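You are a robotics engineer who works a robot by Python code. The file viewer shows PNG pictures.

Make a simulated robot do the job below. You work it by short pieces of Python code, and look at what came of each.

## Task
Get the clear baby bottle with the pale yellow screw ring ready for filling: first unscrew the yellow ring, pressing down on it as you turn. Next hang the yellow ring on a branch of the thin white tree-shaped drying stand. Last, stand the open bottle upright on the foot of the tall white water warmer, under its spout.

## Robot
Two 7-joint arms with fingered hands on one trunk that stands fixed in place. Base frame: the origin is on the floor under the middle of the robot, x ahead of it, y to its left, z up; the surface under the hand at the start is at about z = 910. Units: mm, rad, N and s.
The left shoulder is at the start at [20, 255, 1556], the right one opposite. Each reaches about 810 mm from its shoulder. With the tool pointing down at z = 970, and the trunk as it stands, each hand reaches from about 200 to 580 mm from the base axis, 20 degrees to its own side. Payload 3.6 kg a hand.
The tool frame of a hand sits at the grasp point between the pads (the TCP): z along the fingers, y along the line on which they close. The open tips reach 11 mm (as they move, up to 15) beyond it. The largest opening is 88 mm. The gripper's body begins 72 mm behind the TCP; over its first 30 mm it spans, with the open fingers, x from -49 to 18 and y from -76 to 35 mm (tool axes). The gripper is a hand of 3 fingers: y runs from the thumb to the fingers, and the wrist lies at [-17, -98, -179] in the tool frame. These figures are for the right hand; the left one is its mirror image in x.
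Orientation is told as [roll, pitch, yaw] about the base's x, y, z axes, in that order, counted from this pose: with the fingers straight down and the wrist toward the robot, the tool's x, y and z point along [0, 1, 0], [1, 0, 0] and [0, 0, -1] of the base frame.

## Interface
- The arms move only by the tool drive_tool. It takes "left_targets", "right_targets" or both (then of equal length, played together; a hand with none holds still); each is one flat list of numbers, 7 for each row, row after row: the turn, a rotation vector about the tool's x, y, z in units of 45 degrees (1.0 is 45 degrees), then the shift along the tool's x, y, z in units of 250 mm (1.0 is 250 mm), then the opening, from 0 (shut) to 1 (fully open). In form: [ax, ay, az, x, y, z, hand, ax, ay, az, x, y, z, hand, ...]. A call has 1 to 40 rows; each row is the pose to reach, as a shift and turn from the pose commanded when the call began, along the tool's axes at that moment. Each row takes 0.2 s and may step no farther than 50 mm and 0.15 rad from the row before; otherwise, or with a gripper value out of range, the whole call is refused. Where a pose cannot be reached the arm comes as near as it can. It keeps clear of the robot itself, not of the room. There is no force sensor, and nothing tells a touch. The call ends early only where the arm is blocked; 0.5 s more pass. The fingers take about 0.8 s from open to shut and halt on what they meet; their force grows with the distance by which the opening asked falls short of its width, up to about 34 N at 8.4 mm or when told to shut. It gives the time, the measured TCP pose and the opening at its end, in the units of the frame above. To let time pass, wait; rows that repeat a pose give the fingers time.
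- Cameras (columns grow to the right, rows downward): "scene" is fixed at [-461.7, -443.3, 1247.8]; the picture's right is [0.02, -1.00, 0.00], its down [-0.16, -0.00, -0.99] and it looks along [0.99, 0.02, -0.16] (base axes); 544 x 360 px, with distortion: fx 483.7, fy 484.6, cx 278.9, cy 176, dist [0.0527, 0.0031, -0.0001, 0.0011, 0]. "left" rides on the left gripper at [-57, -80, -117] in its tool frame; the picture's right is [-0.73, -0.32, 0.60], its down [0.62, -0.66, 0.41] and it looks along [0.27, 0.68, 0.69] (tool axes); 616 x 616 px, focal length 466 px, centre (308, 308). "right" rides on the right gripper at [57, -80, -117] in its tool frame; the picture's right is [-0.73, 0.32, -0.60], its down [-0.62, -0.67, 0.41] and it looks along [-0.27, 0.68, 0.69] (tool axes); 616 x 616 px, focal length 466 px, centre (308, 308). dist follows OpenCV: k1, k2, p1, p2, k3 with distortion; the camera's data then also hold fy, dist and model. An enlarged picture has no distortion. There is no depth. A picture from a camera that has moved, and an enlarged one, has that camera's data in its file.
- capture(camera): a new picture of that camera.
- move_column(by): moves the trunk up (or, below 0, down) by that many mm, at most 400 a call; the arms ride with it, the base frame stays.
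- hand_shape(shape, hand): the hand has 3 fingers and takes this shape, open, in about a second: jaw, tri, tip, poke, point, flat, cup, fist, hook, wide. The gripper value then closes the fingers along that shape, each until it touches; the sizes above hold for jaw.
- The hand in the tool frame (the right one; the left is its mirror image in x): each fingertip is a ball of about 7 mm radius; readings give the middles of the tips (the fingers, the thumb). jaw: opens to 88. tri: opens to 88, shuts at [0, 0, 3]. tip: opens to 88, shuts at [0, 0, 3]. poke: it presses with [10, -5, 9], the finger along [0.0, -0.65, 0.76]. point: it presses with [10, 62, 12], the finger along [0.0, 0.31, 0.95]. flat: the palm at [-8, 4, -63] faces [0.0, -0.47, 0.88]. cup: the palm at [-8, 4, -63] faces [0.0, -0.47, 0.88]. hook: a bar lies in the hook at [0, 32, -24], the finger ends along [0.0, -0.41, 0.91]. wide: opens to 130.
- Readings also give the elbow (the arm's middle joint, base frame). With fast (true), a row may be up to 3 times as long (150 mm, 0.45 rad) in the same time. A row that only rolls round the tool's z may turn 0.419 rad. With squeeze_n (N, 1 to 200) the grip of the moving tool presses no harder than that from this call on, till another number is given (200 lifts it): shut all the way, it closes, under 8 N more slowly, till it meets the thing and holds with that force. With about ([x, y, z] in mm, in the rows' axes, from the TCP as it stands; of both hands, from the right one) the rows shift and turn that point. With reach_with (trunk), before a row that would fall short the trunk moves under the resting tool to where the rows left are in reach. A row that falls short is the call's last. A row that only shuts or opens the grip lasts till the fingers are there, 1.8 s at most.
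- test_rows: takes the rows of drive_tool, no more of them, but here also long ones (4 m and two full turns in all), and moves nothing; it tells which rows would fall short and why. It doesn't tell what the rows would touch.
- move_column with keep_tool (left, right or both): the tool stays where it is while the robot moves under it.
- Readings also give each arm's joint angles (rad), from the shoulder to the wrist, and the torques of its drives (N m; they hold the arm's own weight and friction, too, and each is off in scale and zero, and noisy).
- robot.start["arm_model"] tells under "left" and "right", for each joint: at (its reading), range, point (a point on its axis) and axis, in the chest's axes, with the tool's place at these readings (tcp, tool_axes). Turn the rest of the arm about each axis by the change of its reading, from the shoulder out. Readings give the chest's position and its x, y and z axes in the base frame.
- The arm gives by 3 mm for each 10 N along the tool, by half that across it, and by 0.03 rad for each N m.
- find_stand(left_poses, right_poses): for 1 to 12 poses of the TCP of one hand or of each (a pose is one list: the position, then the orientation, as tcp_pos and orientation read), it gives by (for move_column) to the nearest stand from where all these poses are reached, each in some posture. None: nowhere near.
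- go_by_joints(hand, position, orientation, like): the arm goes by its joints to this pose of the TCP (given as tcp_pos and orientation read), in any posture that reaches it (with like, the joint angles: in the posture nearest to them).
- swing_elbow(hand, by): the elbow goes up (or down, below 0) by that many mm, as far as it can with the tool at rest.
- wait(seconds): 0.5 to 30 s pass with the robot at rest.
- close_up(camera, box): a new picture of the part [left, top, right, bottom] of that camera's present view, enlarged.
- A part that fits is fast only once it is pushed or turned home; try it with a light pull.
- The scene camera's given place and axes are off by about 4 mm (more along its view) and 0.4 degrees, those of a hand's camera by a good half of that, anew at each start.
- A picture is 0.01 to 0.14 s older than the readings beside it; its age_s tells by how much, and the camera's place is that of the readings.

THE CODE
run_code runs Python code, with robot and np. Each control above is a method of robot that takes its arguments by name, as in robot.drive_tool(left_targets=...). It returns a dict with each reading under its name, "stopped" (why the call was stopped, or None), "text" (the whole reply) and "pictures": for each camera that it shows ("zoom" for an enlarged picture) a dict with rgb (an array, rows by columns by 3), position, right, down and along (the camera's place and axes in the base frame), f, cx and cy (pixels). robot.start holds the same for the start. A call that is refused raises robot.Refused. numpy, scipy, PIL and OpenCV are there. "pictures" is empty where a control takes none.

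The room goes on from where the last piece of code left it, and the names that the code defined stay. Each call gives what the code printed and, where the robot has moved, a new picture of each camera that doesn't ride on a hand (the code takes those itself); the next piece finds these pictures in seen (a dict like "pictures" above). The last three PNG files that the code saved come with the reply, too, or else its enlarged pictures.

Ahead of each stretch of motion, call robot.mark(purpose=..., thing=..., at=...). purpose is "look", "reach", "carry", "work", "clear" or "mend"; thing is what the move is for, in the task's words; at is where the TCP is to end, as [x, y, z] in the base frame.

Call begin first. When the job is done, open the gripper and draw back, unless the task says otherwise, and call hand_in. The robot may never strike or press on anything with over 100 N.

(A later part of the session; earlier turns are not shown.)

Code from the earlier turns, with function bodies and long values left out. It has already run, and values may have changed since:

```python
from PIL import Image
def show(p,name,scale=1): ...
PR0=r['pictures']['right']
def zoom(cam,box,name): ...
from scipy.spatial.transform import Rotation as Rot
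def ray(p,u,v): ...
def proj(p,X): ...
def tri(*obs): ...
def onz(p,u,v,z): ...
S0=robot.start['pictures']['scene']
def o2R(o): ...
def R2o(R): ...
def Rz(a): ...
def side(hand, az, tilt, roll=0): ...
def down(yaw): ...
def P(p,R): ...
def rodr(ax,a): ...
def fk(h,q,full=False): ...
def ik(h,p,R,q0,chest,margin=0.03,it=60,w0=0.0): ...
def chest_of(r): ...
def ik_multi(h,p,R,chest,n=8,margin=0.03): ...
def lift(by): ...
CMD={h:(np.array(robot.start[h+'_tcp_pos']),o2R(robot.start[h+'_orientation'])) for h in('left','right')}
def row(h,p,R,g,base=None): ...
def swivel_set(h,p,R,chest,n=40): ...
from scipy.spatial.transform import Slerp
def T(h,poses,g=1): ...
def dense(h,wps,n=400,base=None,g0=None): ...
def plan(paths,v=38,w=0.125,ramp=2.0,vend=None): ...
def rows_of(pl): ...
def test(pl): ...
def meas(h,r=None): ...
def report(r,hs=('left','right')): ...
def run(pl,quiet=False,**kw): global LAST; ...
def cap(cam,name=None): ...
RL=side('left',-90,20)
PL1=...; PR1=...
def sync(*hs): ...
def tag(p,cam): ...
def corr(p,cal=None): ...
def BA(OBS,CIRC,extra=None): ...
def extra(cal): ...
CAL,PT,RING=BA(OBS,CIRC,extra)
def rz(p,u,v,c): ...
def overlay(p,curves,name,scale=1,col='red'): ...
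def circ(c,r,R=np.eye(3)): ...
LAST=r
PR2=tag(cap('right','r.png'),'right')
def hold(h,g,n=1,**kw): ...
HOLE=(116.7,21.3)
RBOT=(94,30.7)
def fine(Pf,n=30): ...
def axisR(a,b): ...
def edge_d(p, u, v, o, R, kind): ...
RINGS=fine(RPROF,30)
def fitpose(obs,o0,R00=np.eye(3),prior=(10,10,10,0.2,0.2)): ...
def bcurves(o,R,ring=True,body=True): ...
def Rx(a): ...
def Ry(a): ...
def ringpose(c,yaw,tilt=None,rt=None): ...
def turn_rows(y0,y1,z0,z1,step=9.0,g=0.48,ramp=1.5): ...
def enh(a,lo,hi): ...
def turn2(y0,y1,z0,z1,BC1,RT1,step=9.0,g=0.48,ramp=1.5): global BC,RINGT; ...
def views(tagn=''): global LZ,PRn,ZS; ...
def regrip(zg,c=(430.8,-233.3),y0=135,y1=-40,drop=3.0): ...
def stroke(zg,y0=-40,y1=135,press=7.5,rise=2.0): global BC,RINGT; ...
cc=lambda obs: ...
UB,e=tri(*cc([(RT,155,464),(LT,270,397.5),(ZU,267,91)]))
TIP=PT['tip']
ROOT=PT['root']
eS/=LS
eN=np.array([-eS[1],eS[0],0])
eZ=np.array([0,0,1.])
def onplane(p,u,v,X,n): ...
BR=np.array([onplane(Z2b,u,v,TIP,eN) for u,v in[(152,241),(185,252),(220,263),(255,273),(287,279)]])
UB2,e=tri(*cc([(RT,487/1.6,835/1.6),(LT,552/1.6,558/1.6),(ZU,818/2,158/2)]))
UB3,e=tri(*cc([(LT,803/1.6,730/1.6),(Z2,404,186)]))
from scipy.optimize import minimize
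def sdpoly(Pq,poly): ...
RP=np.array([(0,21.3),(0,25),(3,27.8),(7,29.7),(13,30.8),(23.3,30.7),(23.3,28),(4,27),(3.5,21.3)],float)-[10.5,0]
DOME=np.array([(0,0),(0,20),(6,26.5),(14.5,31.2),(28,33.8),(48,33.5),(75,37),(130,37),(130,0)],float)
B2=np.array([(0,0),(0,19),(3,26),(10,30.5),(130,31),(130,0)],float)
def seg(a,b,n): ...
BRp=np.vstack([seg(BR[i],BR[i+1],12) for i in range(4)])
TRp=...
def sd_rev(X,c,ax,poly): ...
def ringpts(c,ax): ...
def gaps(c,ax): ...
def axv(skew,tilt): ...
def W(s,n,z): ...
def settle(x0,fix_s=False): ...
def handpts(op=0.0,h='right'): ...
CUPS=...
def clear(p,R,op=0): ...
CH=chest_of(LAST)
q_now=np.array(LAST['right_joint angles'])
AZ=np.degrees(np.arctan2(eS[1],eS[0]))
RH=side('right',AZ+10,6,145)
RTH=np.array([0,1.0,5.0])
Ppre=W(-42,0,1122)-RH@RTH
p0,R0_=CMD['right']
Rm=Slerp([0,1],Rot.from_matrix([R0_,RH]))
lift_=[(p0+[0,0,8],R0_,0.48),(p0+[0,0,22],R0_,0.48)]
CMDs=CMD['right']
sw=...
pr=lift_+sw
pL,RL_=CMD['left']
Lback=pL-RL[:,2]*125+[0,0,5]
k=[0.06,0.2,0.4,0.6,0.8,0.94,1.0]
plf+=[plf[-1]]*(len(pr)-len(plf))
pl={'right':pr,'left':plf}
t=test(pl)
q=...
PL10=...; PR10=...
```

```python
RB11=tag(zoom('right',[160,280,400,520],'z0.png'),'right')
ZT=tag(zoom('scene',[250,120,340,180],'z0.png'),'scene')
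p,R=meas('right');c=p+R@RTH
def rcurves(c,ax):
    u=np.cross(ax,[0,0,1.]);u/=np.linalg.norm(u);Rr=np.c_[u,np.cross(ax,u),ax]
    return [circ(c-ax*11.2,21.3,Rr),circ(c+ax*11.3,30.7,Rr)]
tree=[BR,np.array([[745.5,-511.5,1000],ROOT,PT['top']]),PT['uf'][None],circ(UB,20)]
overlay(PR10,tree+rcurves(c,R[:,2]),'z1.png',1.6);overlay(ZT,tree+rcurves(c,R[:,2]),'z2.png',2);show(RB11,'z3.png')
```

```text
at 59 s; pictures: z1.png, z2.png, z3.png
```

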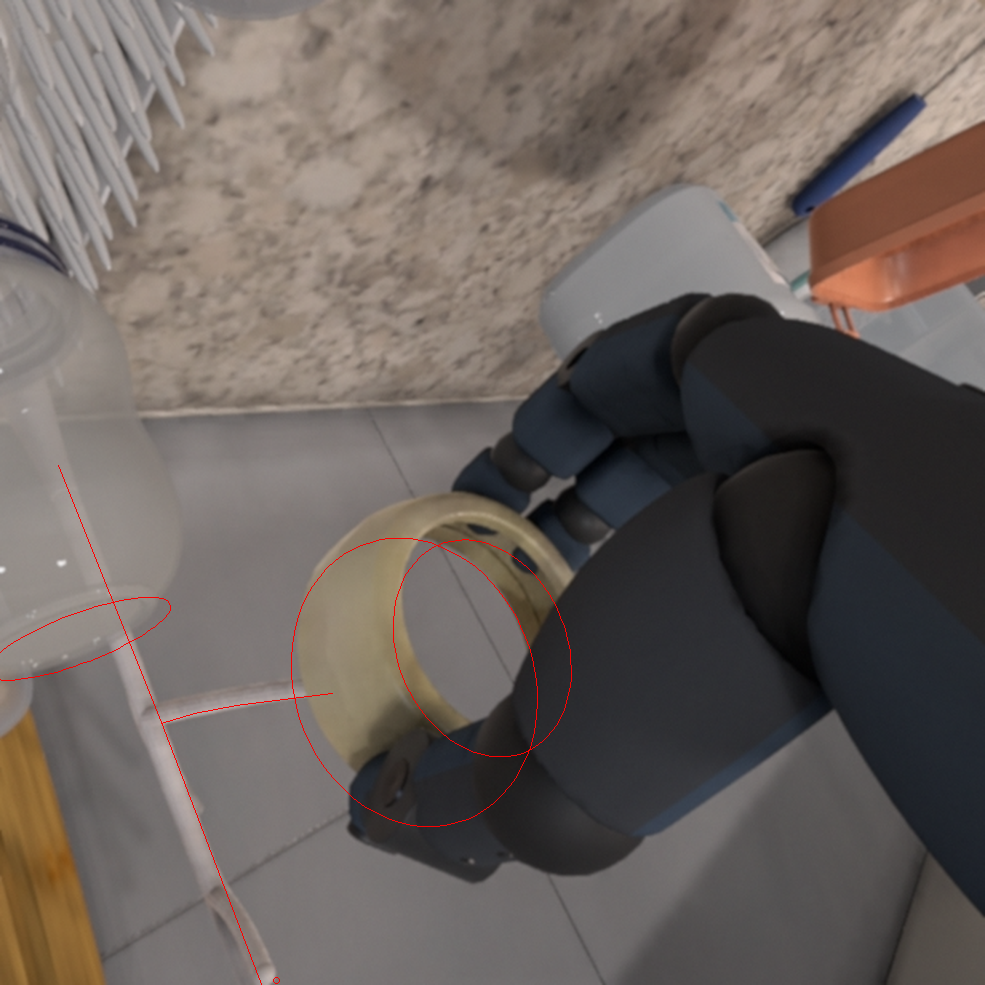

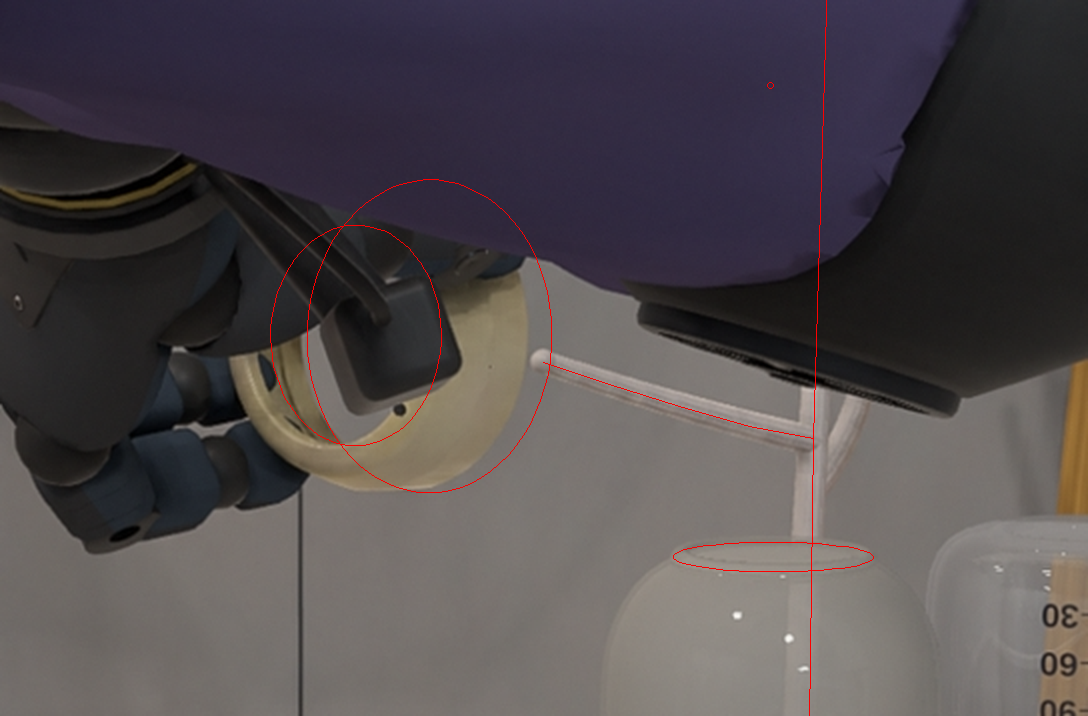

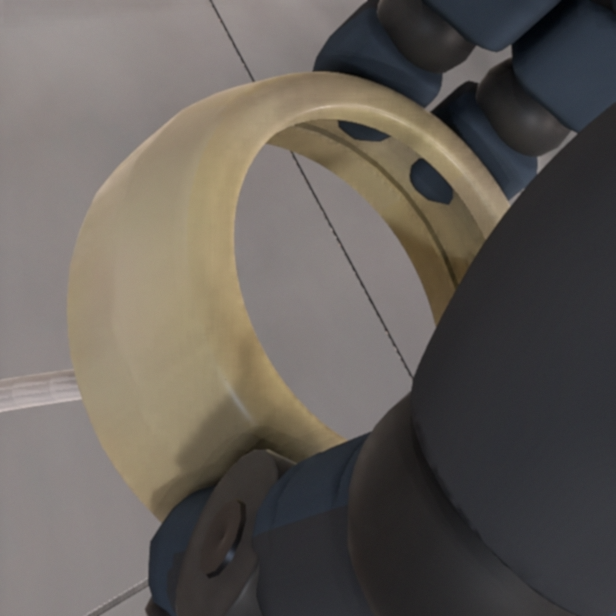

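```python
PR11=tag(cap('right'),'right');PL11=tag(cap('left'),'left')
a=np.dstack([PR10['rgb'].mean(2),PR11['rgb'].mean(2),PR11['rgb'].mean(2)])[260:560,140:440].astype(np.uint8)
b=np.dstack([PL10['rgb'].mean(2),PL11['rgb'].mean(2),PL11['rgb'].mean(2)])[300:600,316:616].astype(np.uint8)
Image.fromarray(np.hstack([a,b])).resize((1200,600)).save('z3.png')
RIN=(94,28.0)
obs=[(RB11,HOLE,[(233,245),(243,185),(270,140),(320,119),(380,132),(440,172),(483,238),(245,320),(285,390),(340,438)]),
(RB11,RBOT,[(68,320),(78,390),(105,455),(158,518),(75,250)]),
(RB11,RINGS,[(320,71),(230,88),(150,135),(420,105),(480,165)]),
(ZT,RBOT,[(527/2,320/2),(515/2,395/2),(480/2,450/2),(430/2,483/2)]),
(ZT,RINGS,[(231/2,370/2),(255/2,435/2),(305/2,472/2),(365/2,491/2)])]
p,R=meas('right');Rb=R@Rx(180)
o,Rr=fitpose(obs,p+R@RTH-Rb[:,2]*105.5,Rb,prior=(10,10,10,0.3,0.3))
for p_,k,pts in obs: print(p_['cam'],np.round([edge_d(p_,u,v,o,Rr,k) for u,v in pts],1))
c=o+Rr[:,2]*105.5;ax=-Rr[:,2];RTH2=R.T@(c-p);AXT=R.T@ax;print('ring in tool',RTH2,AXT,'world',c,ax)
overlay(RB11,rcurves(c,ax),'z1.png');overlay(ZT,rcurves(c,ax),'z2.png',2)
```

```text
rms mm 1.33 sd [1.19 0.76 1.42 1.02 1.21]
right [ 0.3  0.4  0.7  0.2 -1.1 -2.1 -3.4  0.6  0.5  0.3]
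right [ 0.2 -0.1 -0.3 -1.   0.8]
right [ 1.6  1.3  1.6  1.  -1. ]
scene [-0.5 -1.9 -2.8 -1.7]
scene [ 1.1  1.4 -0.9 -1.3]
ring in tool [ 1.42  0.85 -2.59] [-0.07 -0.06  1.  ] world [ 662.57 -421.5  1121.52] [ 0.78 -0.63 -0.01]
at 61 s; pictures: z3.png, z1.png, z2.png
```

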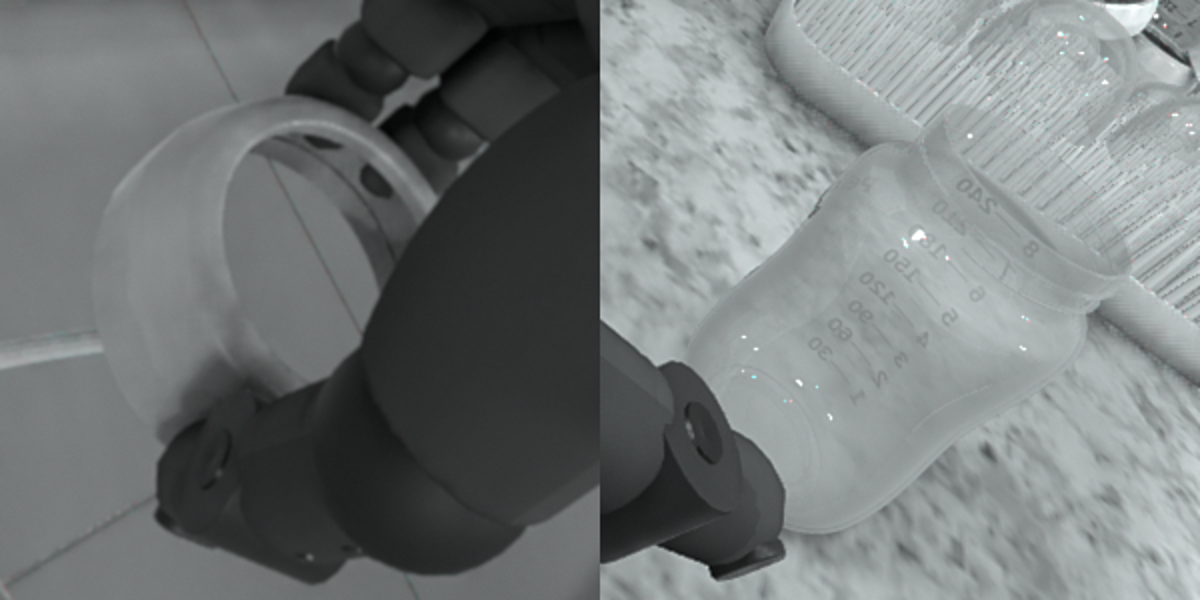

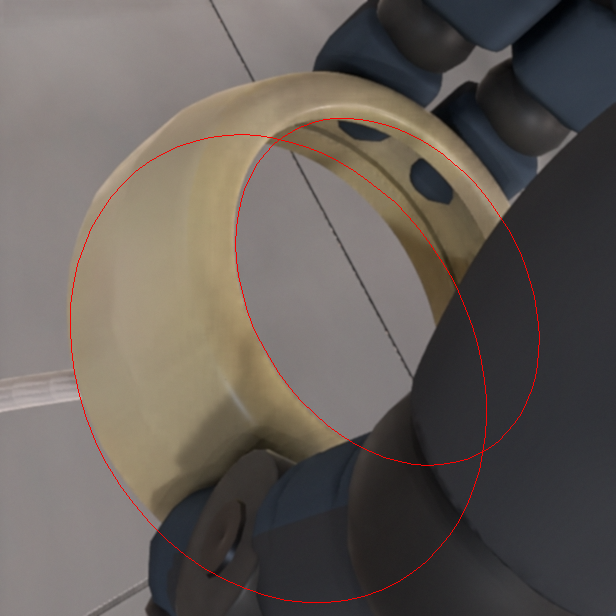

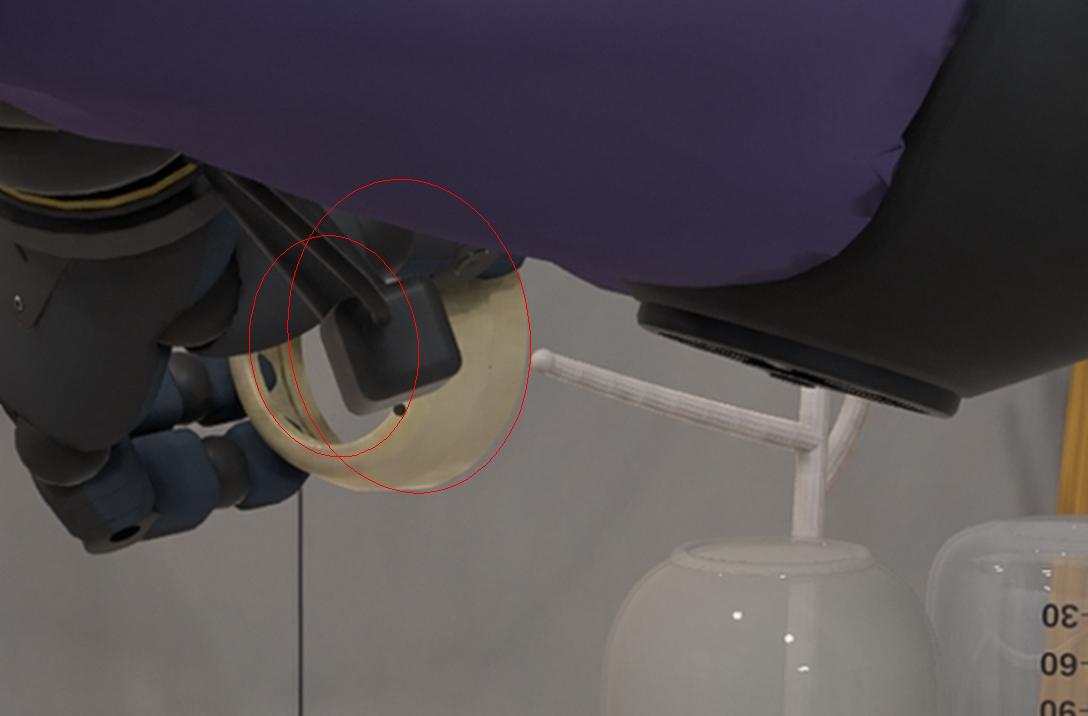

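```python
RTH2=np.array([0.7,1.3,-1.5])
def hp(s,n,z,R): return (W(s,n,z)-R@RTH2,R)
RH2=side('right',AZ+12,9,147)
path=[(-20,1,1119),(0,2,1113),(20,3,1106),(40,6,1098),(49,8,1091),(51,9,1086)]
for i,w in enumerate(path):
    R=Slerp([0,1],Rot.from_matrix([RH,RH2]))(min(1,(i+1)/4)).as_matrix();p,_=hp(*w,R)
    print(w,{k:round(float(v.min()),1) for k,v in gaps(W(*w),R@AXT).items()},{k:round(v) for k,v in clear(p,R).items()},{k:round(v) for k,v in clear(p,R,10).items() if k in('tree','dome')},'tip in tool',R.T@(TIP-p))
p,R=hp(*path[-1],RH2)
for d in(0,15,30,50,70):
    for up in (0,):
        pp=p-d*(eS*0.95-eZ*0.3);print(d,{k:round(v) for k,v in clear(pp,R,10).items()})
```

```text
(-20, 1, 1119) {'branch': 19.3, 'trunk': 58.7, 'dome': 28.4, 'b2': 91.1} {'dome': 48, 'b2': 104, 'b3': 135, 'tree': 23, 'low': 1079} {'dome': 52, 'tree': 33} tip in tool [ 5.96 -0.7  18.5 ]
(0, 2, 1113) {'branch': 17.7, 'trunk': 42.8, 'dome': 14.2, 'b2': 71.3} {'dome': 35, 'b2': 85, 'b3': 118, 'tree': 20, 'low': 1074} {'dome': 40, 'tree': 30} tip in tool [ 1.46 -0.56 -1.94]
(20, 3, 1106) {'branch': 14.8, 'trunk': 32.8, 'dome': 5.3, 'b2': 51.5} {'dome': 26, 'b2': 65, 'b3': 103, 'tree': 18, 'low': 1068} {'dome': 31, 'tree': 28} tip in tool [ -3.62  -0.31 -22.56]
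(40, 6, 1098) {'branch': 12.6, 'trunk': 17.6, 'dome': 1.4, 'b2': 33.1} {'dome': 24, 'b2': 47, 'b3': 90, 'tree': 15, 'low': 1061} {'dome': 30, 'tree': 23} tip in tool [ -8.15  -1.53 -43.8 ]
(49, 8, 1091) {'branch': 8.2, 'trunk': 8.0, 'dome': 0.3, 'b2': 24.2} {'dome': 24, 'b2': 37, 'b3': 83, 'tree': 10, 'low': 1054} {'dome': 31, 'tree': 16} tip in tool [-12.69  -4.58 -54.  ]
(51, 9, 1086) {'branch': 4.0, 'trunk': 5.6, 'dome': -1.4, 'b2': 21.2} {'dome': 23, 'b2': 33, 'b3': 81, 'tree': 7, 'low': 1049} {'dome': 28, 'tree': 14} tip in tool [-16.24  -7.56 -56.92]
0 {'dome': 28, 'b2': 34, 'b3': 76, 'tree': 14, 'low': 1046}
15 {'dome': 30, 'b2': 45, 'b3': 85, 'tree': 17, 'low': 1051}
30 {'dome': 34, 'b2': 57, 'b3': 95, 'tree': 18, 'low': 1055}
50 {'dome': 40, 'b2': 74, 'b3': 109, 'tree': 18, 'low': 1061}
70 {'dome': 48, 'b2': 93, 'b3': 125, 'tree': 18, 'low': 1067}
at 61 s; pictures: none, as the robot has not moved
```

```python
path=[(-20,2,1119),(0,4,1113.5),(20,6.5,1107.5),(40,9,1099),(48,10.5,1092),(49.5,11,1086.5)]
wp=[]
for i,w in enumerate(path):
    R=Slerp([0,1],Rot.from_matrix([RH,RH2]))(min(1,(i+1)/4)).as_matrix();wp.append(hp(*w,R))
    print(w,{k:round(float(v.min()),1) for k,v in gaps(W(*w),R@AXT).items()})
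pl=plan({'right':wp},v=13,ramp=2.5);t=test(pl);print(len(pl['right']),t)
if t.startswith('every row'):
    robot.mark(purpose='carry',thing='the yellow ring, onto the branch of the drying stand',at=[float(v) for v in wp[-1][0]])
    r=run(pl);print(r['right_fingertips'])
    PR12=tag(cap('right'),'right');ZT=tag(zoom('scene',[270,130,350,185],'z0.png'),'scene')
    p,R=meas('right');c=p+R@RTH2
    overlay(PR12,tree+rcurves(c,R@AXT),'z1.png',1.6);show(ZT,'z2.png',2)
    LT2=tag(zoom('left',[476,80,616,220],'z3.png'),'left')
```

```text
(-20, 2, 1119) {'branch': 18.6, 'trunk': 58.7, 'dome': 28.8, 'b2': 91.3}
(0, 4, 1113.5) {'branch': 15.7, 'trunk': 42.7, 'dome': 15.5, 'b2': 72.1}
(20, 6.5, 1107.5) {'branch': 13.0, 'trunk': 32.2, 'dome': 8.5, 'b2': 53.4}
(40, 9, 1099) {'branch': 10.4, 'trunk': 17.0, 'dome': 4.0, 'b2': 34.9}
(48, 10.5, 1092) {'branch': 7.0, 'trunk': 8.6, 'dome': 2.2, 'b2': 26.7}
(49.5, 11, 1086.5) {'branch': 3.1, 'trunk': 6.8, 'dome': -0.4, 'b2': 23.6}
11 every row is in reach
t 66.2 stopped None chest [19.4, -0.3, 1306.7]
right [ 738.9 -487.9 1087.6] err [-0.62 -0.82  0.06] rot [ 0.03 -0.4  -0.29] open 48.1 elbow [270.8, -445.6, 1224.4] 
   q [1.234, 0.74, -1.216, 0.873, 0.949, -0.374, -1.567] tau [15.76, 4.5, 5.04, 2.48, -0.19, 0.35, 0.04]
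[[9.5, 34.2, 2.6], [-9.5, 33.6, 3.5], [-0.5, -33.0, 2.7]]
at 68 s; pictures: scene, z1.png, z2.png, z3.png
```

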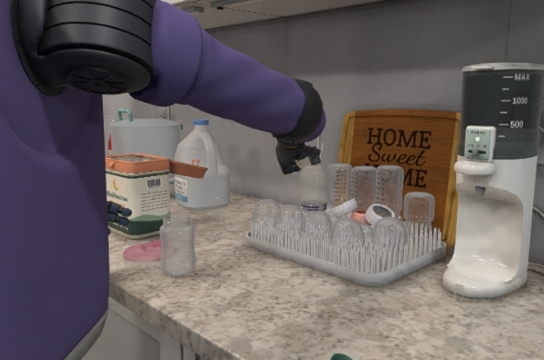

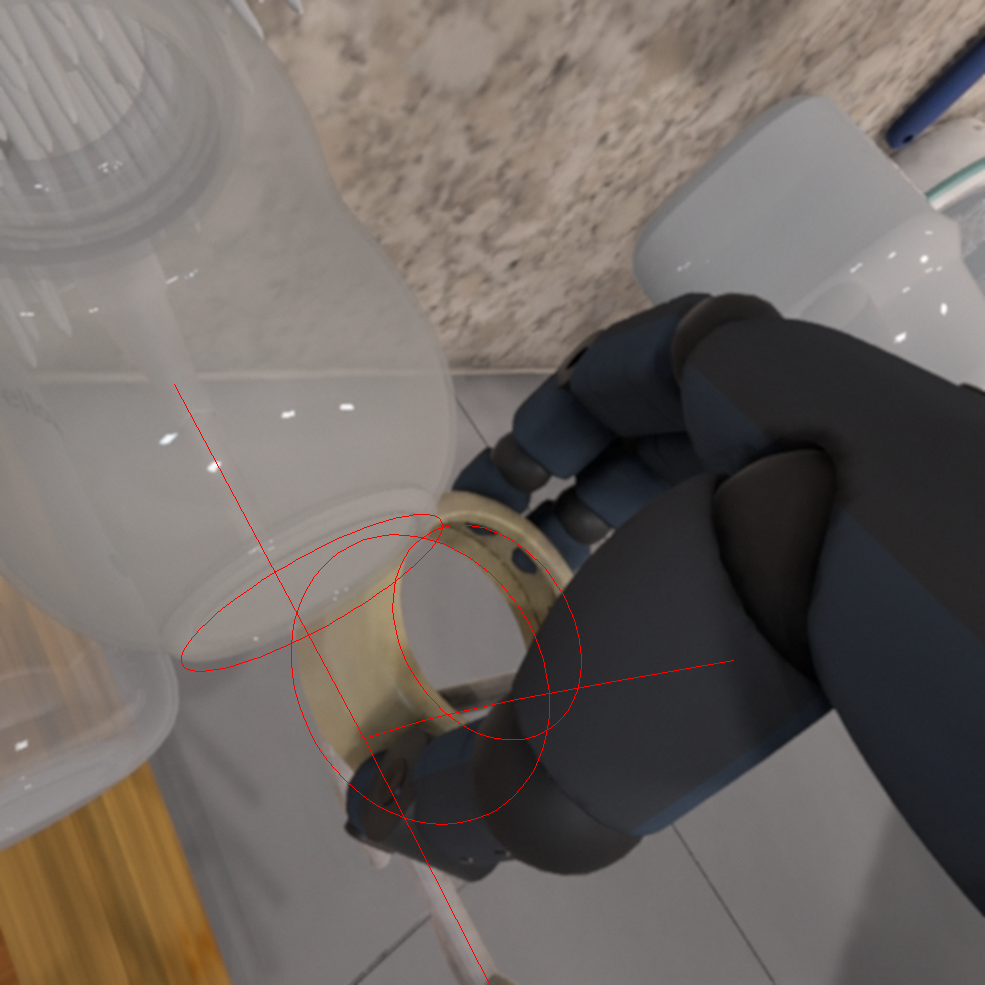

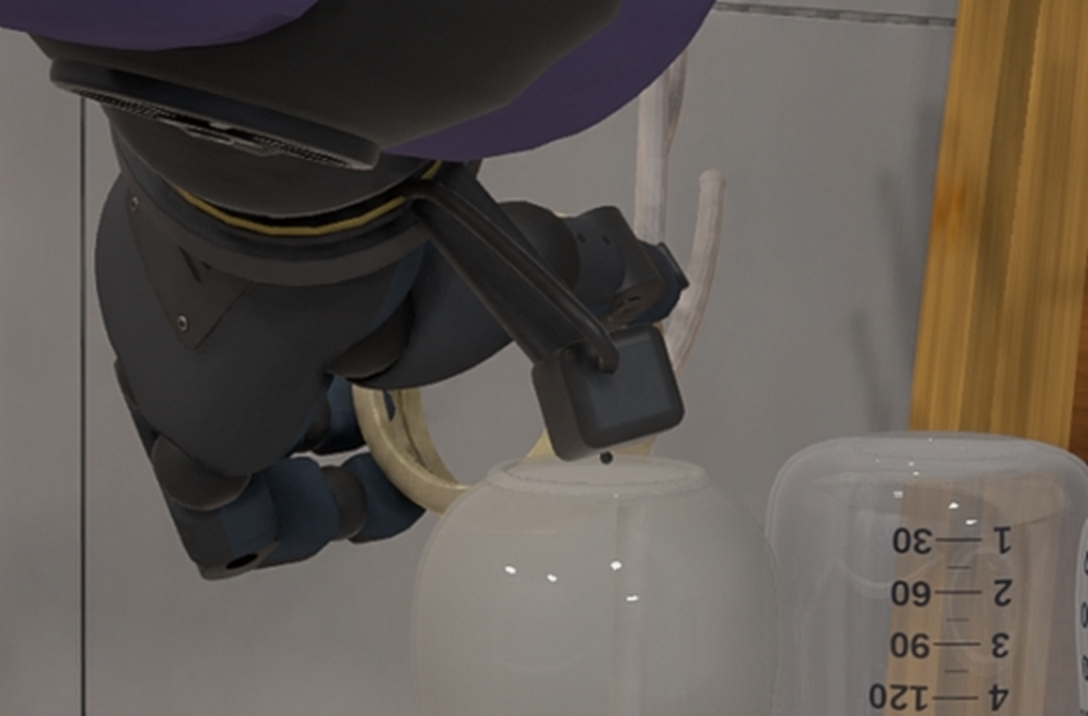

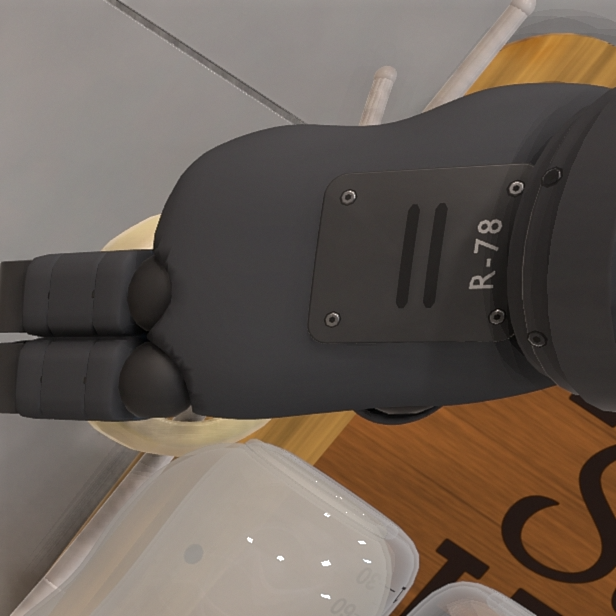

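```python
p0,R0_=CMD['right'];p1=p0+[0,0,-3]+eS*1
robot.mark(purpose='clear',thing='the yellow ring, on the branch',at=[float(v) for v in p1])
r=run({'right':[(p1,R0_,0.48),(p1,R0_,0.62),(p1,R0_,0.75),(p1,R0_,0.95)]});print(r['right_fingertips'])
PR13=tag(cap('right'),'right');ZT=tag(zoom('scene',[270,130,350,185],'z0.png'),'scene')
show(PR13,'z1.png',1.6);show(ZT,'z2.png',2)
LT2=tag(zoom('left',[476,80,616,220],'z3.png'),'left')
```

```text
t 73.7 stopped None chest [19.4, -0.3, 1306.7]
right [ 739.9 -487.2 1085.9] err [-0.29  0.63  1.36] rot [-0.17 -0.28 -0.29] open 78.5 elbow [272.1, -442.0, 1220.7] 
   q [1.232, 0.733, -1.22, 0.855, 0.963, -0.363, -1.583] tau [16.1, 3.91, 4.69, 2.16, -0.09, 0.4, -0.02]
[[10.4, 48.8, 3.9], [-10.1, 49.7, 2.9], [0.0, -48.6, 1.2]]
at 75 s; pictures: scene, z1.png, z2.png, z3.png
```

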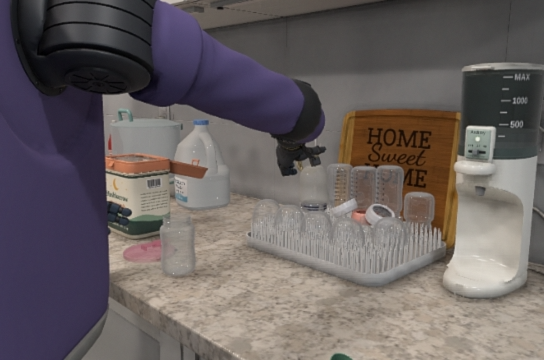

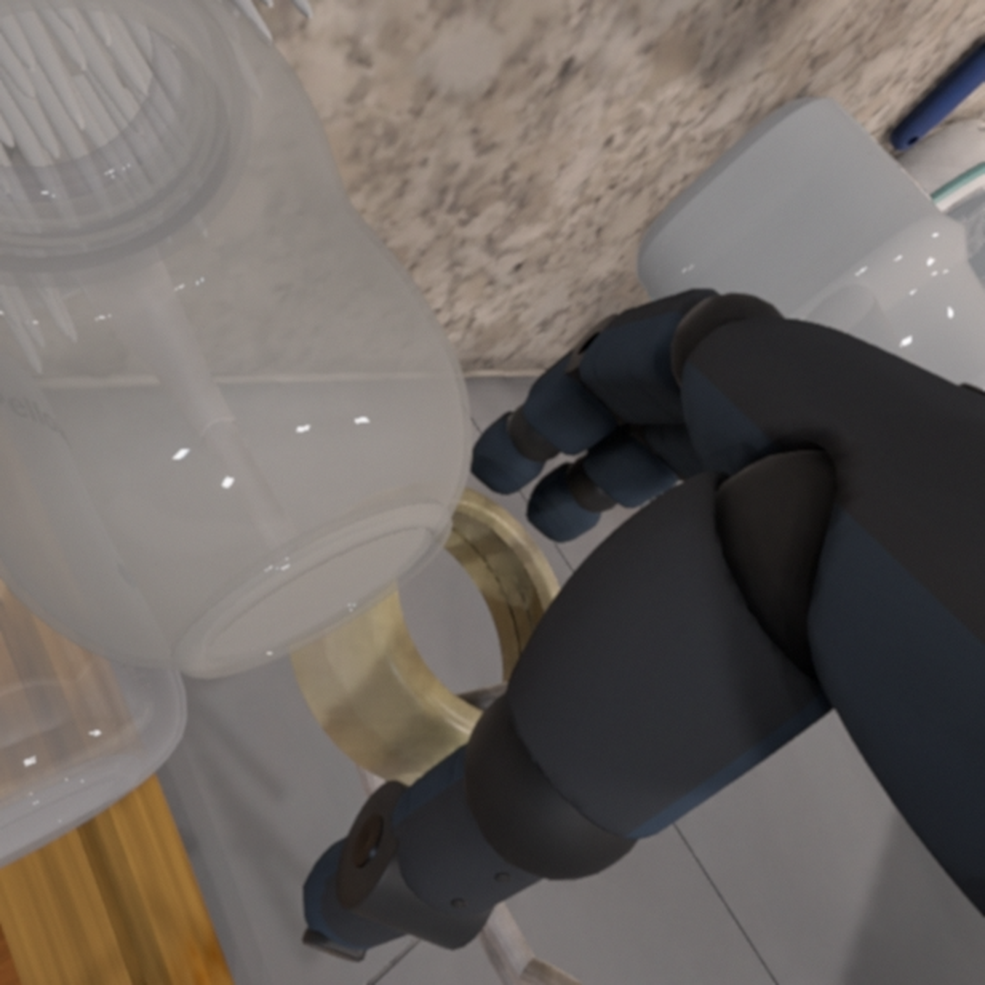

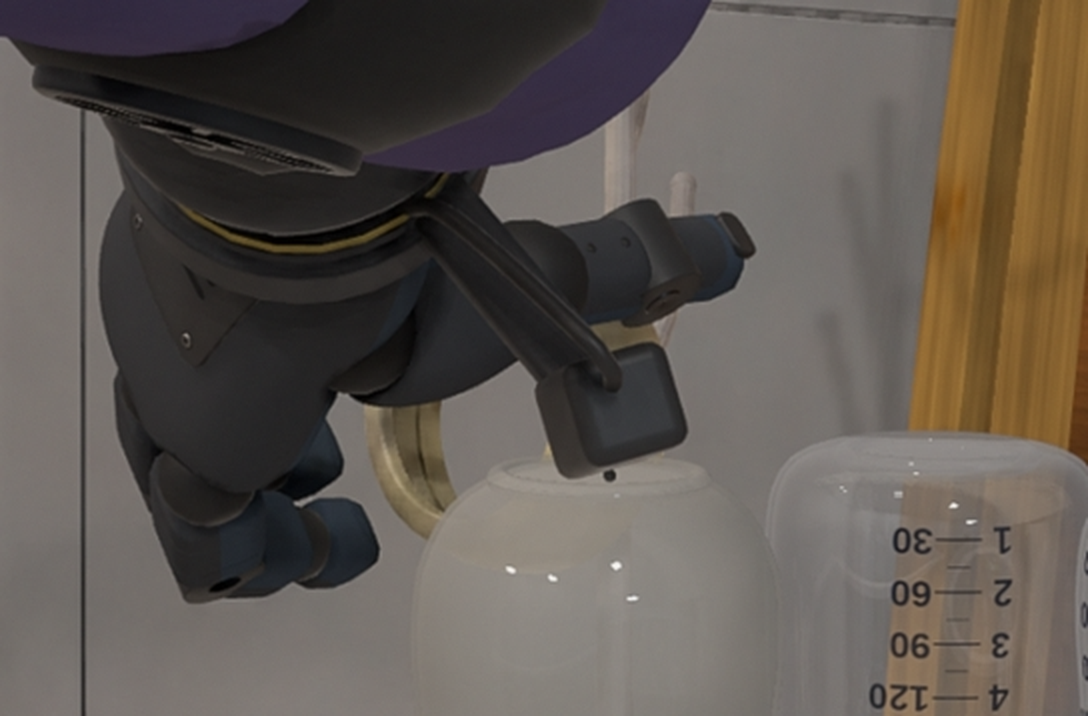

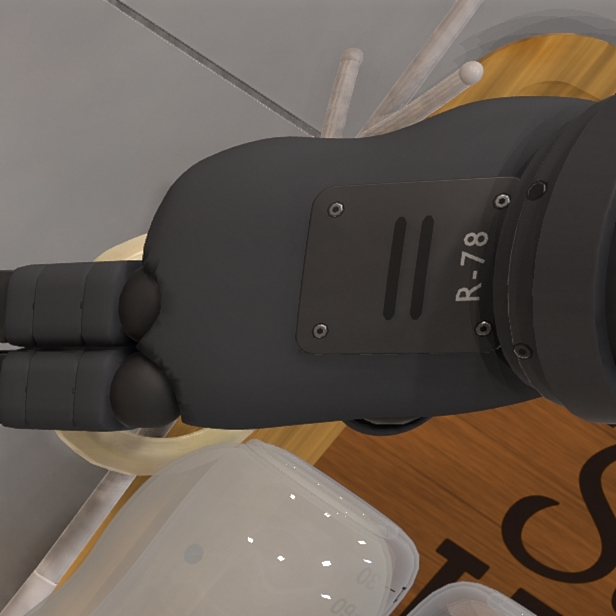

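```python
LT3=tag(zoom('left',[456,40,616,280],'z0.png'),'left')
ZT3=tag(zoom('scene',[280,130,350,230],'z0.png'),'scene')
pts=[v[None] for k,v in PT.items() if k!='cap']
overlay(LT3,tree+pts,'z1.png',1.6);overlay(ZT3,tree+pts,'z2.png',2.5)
PR14=tag(cap('right'),'right');overlay(PR14,tree+pts,'z3.png',1.6)
print(proj(corr(LT2),np.array([PT['ub'],PT['uf'],PT['top']])),proj(corr(ZT),PT['lb'])*2)
```

```text
[[391.09  78.77]
 [514.16  99.3 ]
 [532.92   6.46]] [[711.95 179.55]]
at 79 s; pictures: z1.png, z2.png, z3.png
```

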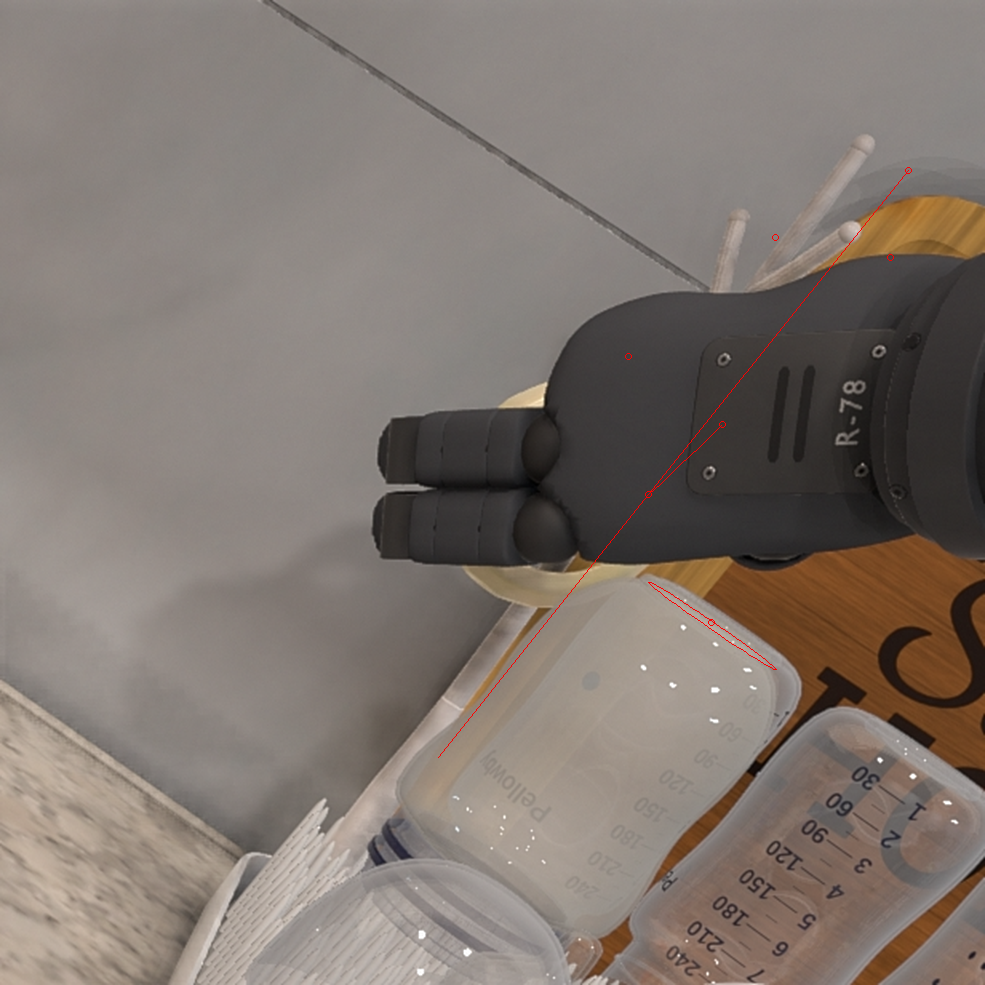

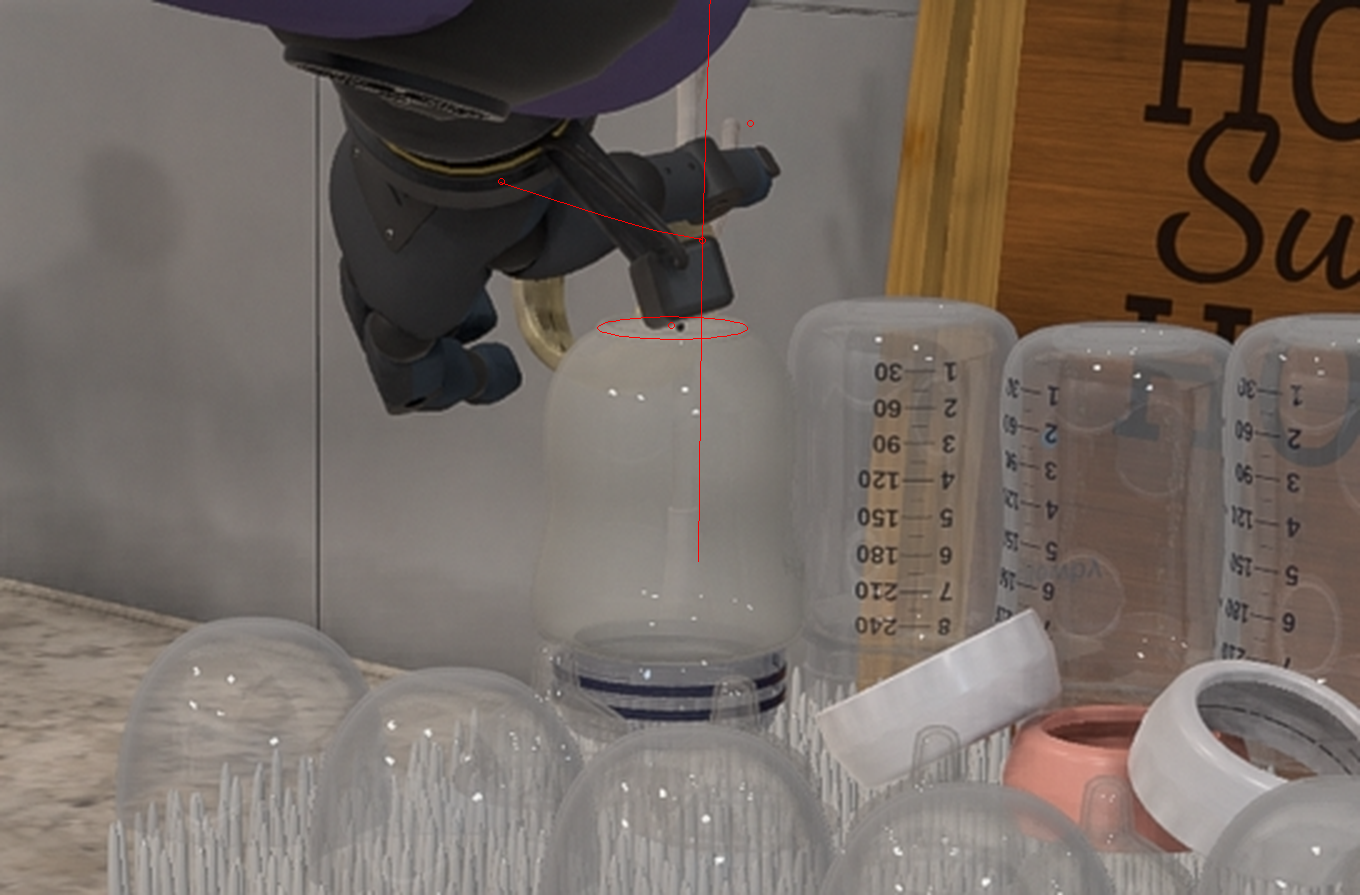

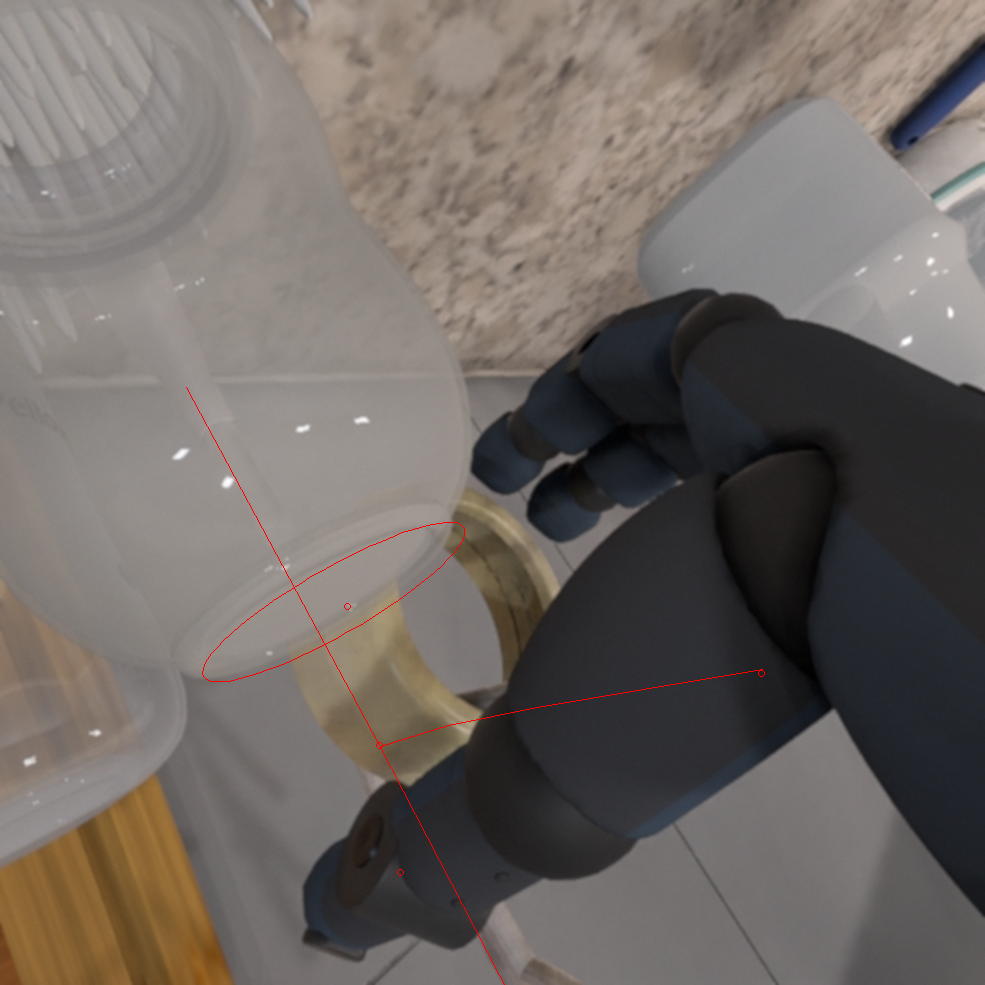

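```python
p0,R0_=CMD['right'];dB=-R0_[:,2]*0.6+(-eS*0.95+eZ*0.3)*0.4;dB/=np.linalg.norm(dB)
p1=p0+dB*45
robot.mark(purpose='clear',thing='the yellow ring, on the branch',at=[float(v) for v in p1])
r=run(plan({'right':[(p1,R0_,0.95)]},v=13,ramp=2))
PR15=tag(cap('right'),'right');ZT=tag(zoom('scene',[270,130,350,185],'z0.png'),'scene')
overlay(PR15,tree,'z1.png',1.6);overlay(ZT,tree+pts,'z2.png',2)
LT4=tag(zoom('left',[456,40,616,280],'z0.png'),'left');overlay(LT4,tree+pts,'z3.png',1.6)
```

```text
t 81.3 stopped None chest [20.3, -1.6, 1304.2]
right [ 706.6 -460.2 1094.7] err [-0.5  -1.28  0.44] rot [-0.17 -0.28 -0.29] open 78.5 elbow [241.7, -472.8, 1215.1] 
   q [1.166, 0.86, -1.18, 1.204, 0.632, -0.51, -1.211] tau [15.33, 4.07, 5.43, 1.89, -0.17, 0.37, -0.02]
at 83 s; pictures: scene, z2.png, z0.png, z3.png
```

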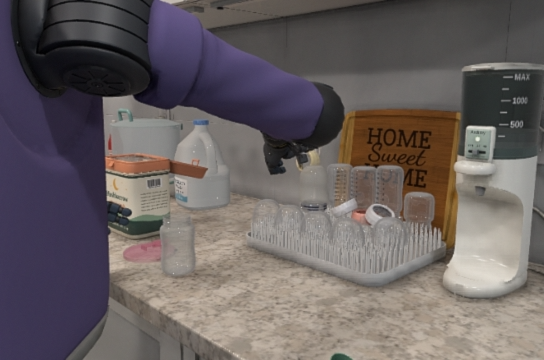

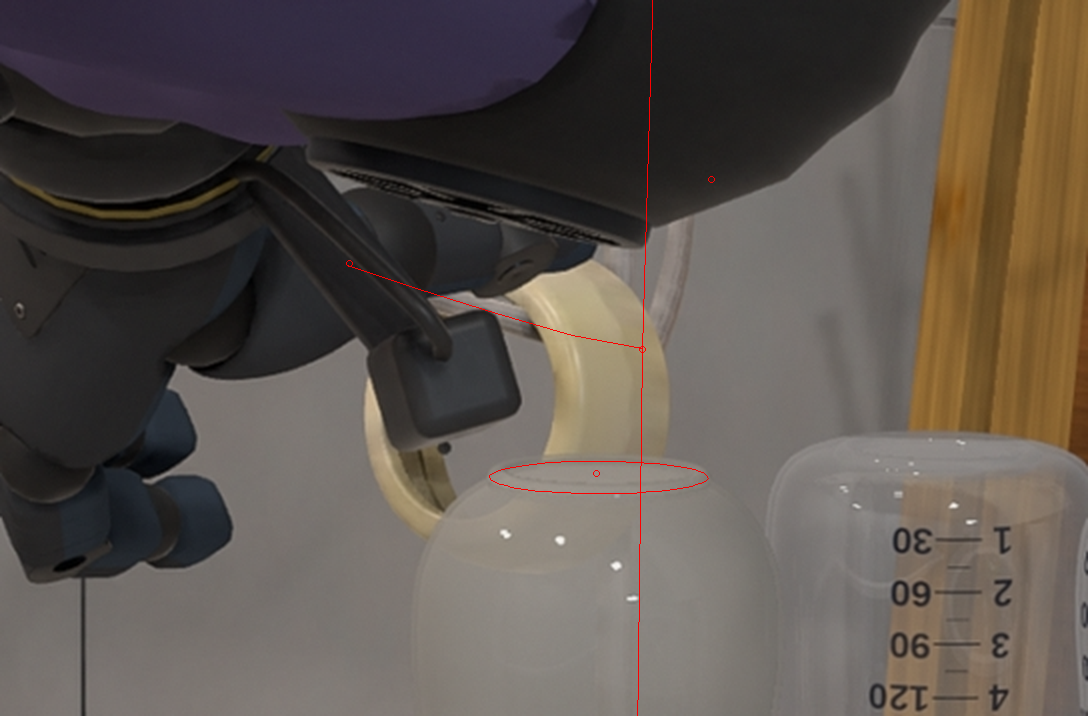

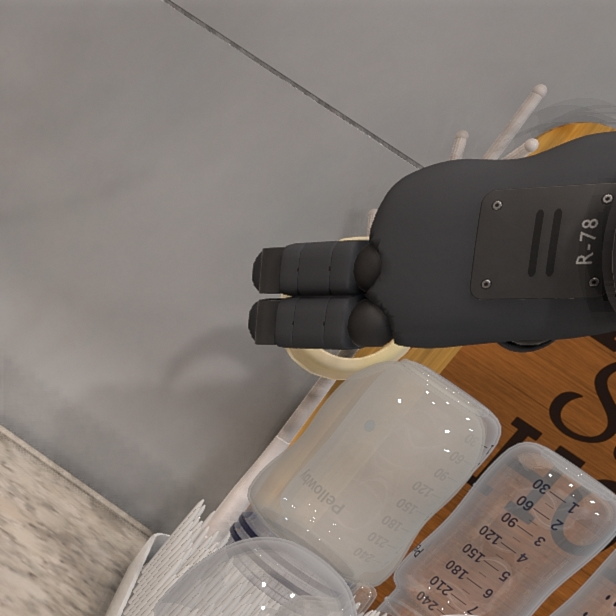

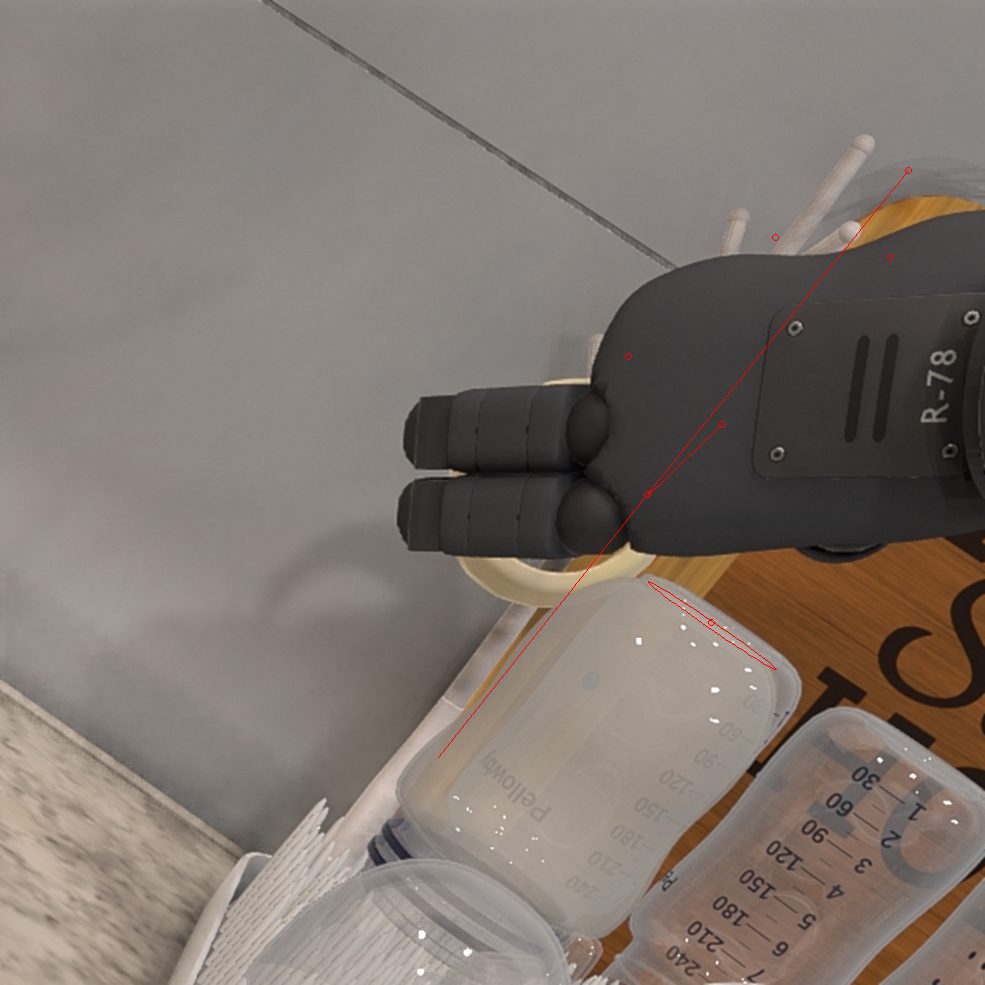

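```python
ZW=tag(zoom('scene',[435,215,544,305],'z0.png'),'scene');show(ZW,'z1.png',2)
ZW2=tag(zoom('scene',[440,145,544,225],'z0.png'),'scene');show(ZW2,'z2.png',2)
a=Image.fromarray(PR0['rgb'][466:616,366:616]).resize((1000,600),Image.LANCZOS)
b=Image.fromarray(PR2['rgb'][466:616,466:616]).resize((600,600),Image.LANCZOS)
im=Image.new('RGB',(1600,600));im.paste(a,(0,0));im.paste(b,(1000,0));im.save('z3.png')
import os;os.remove('z0.png')
```

```text
at 86 s; pictures: z1.png, z2.png, z3.png
```

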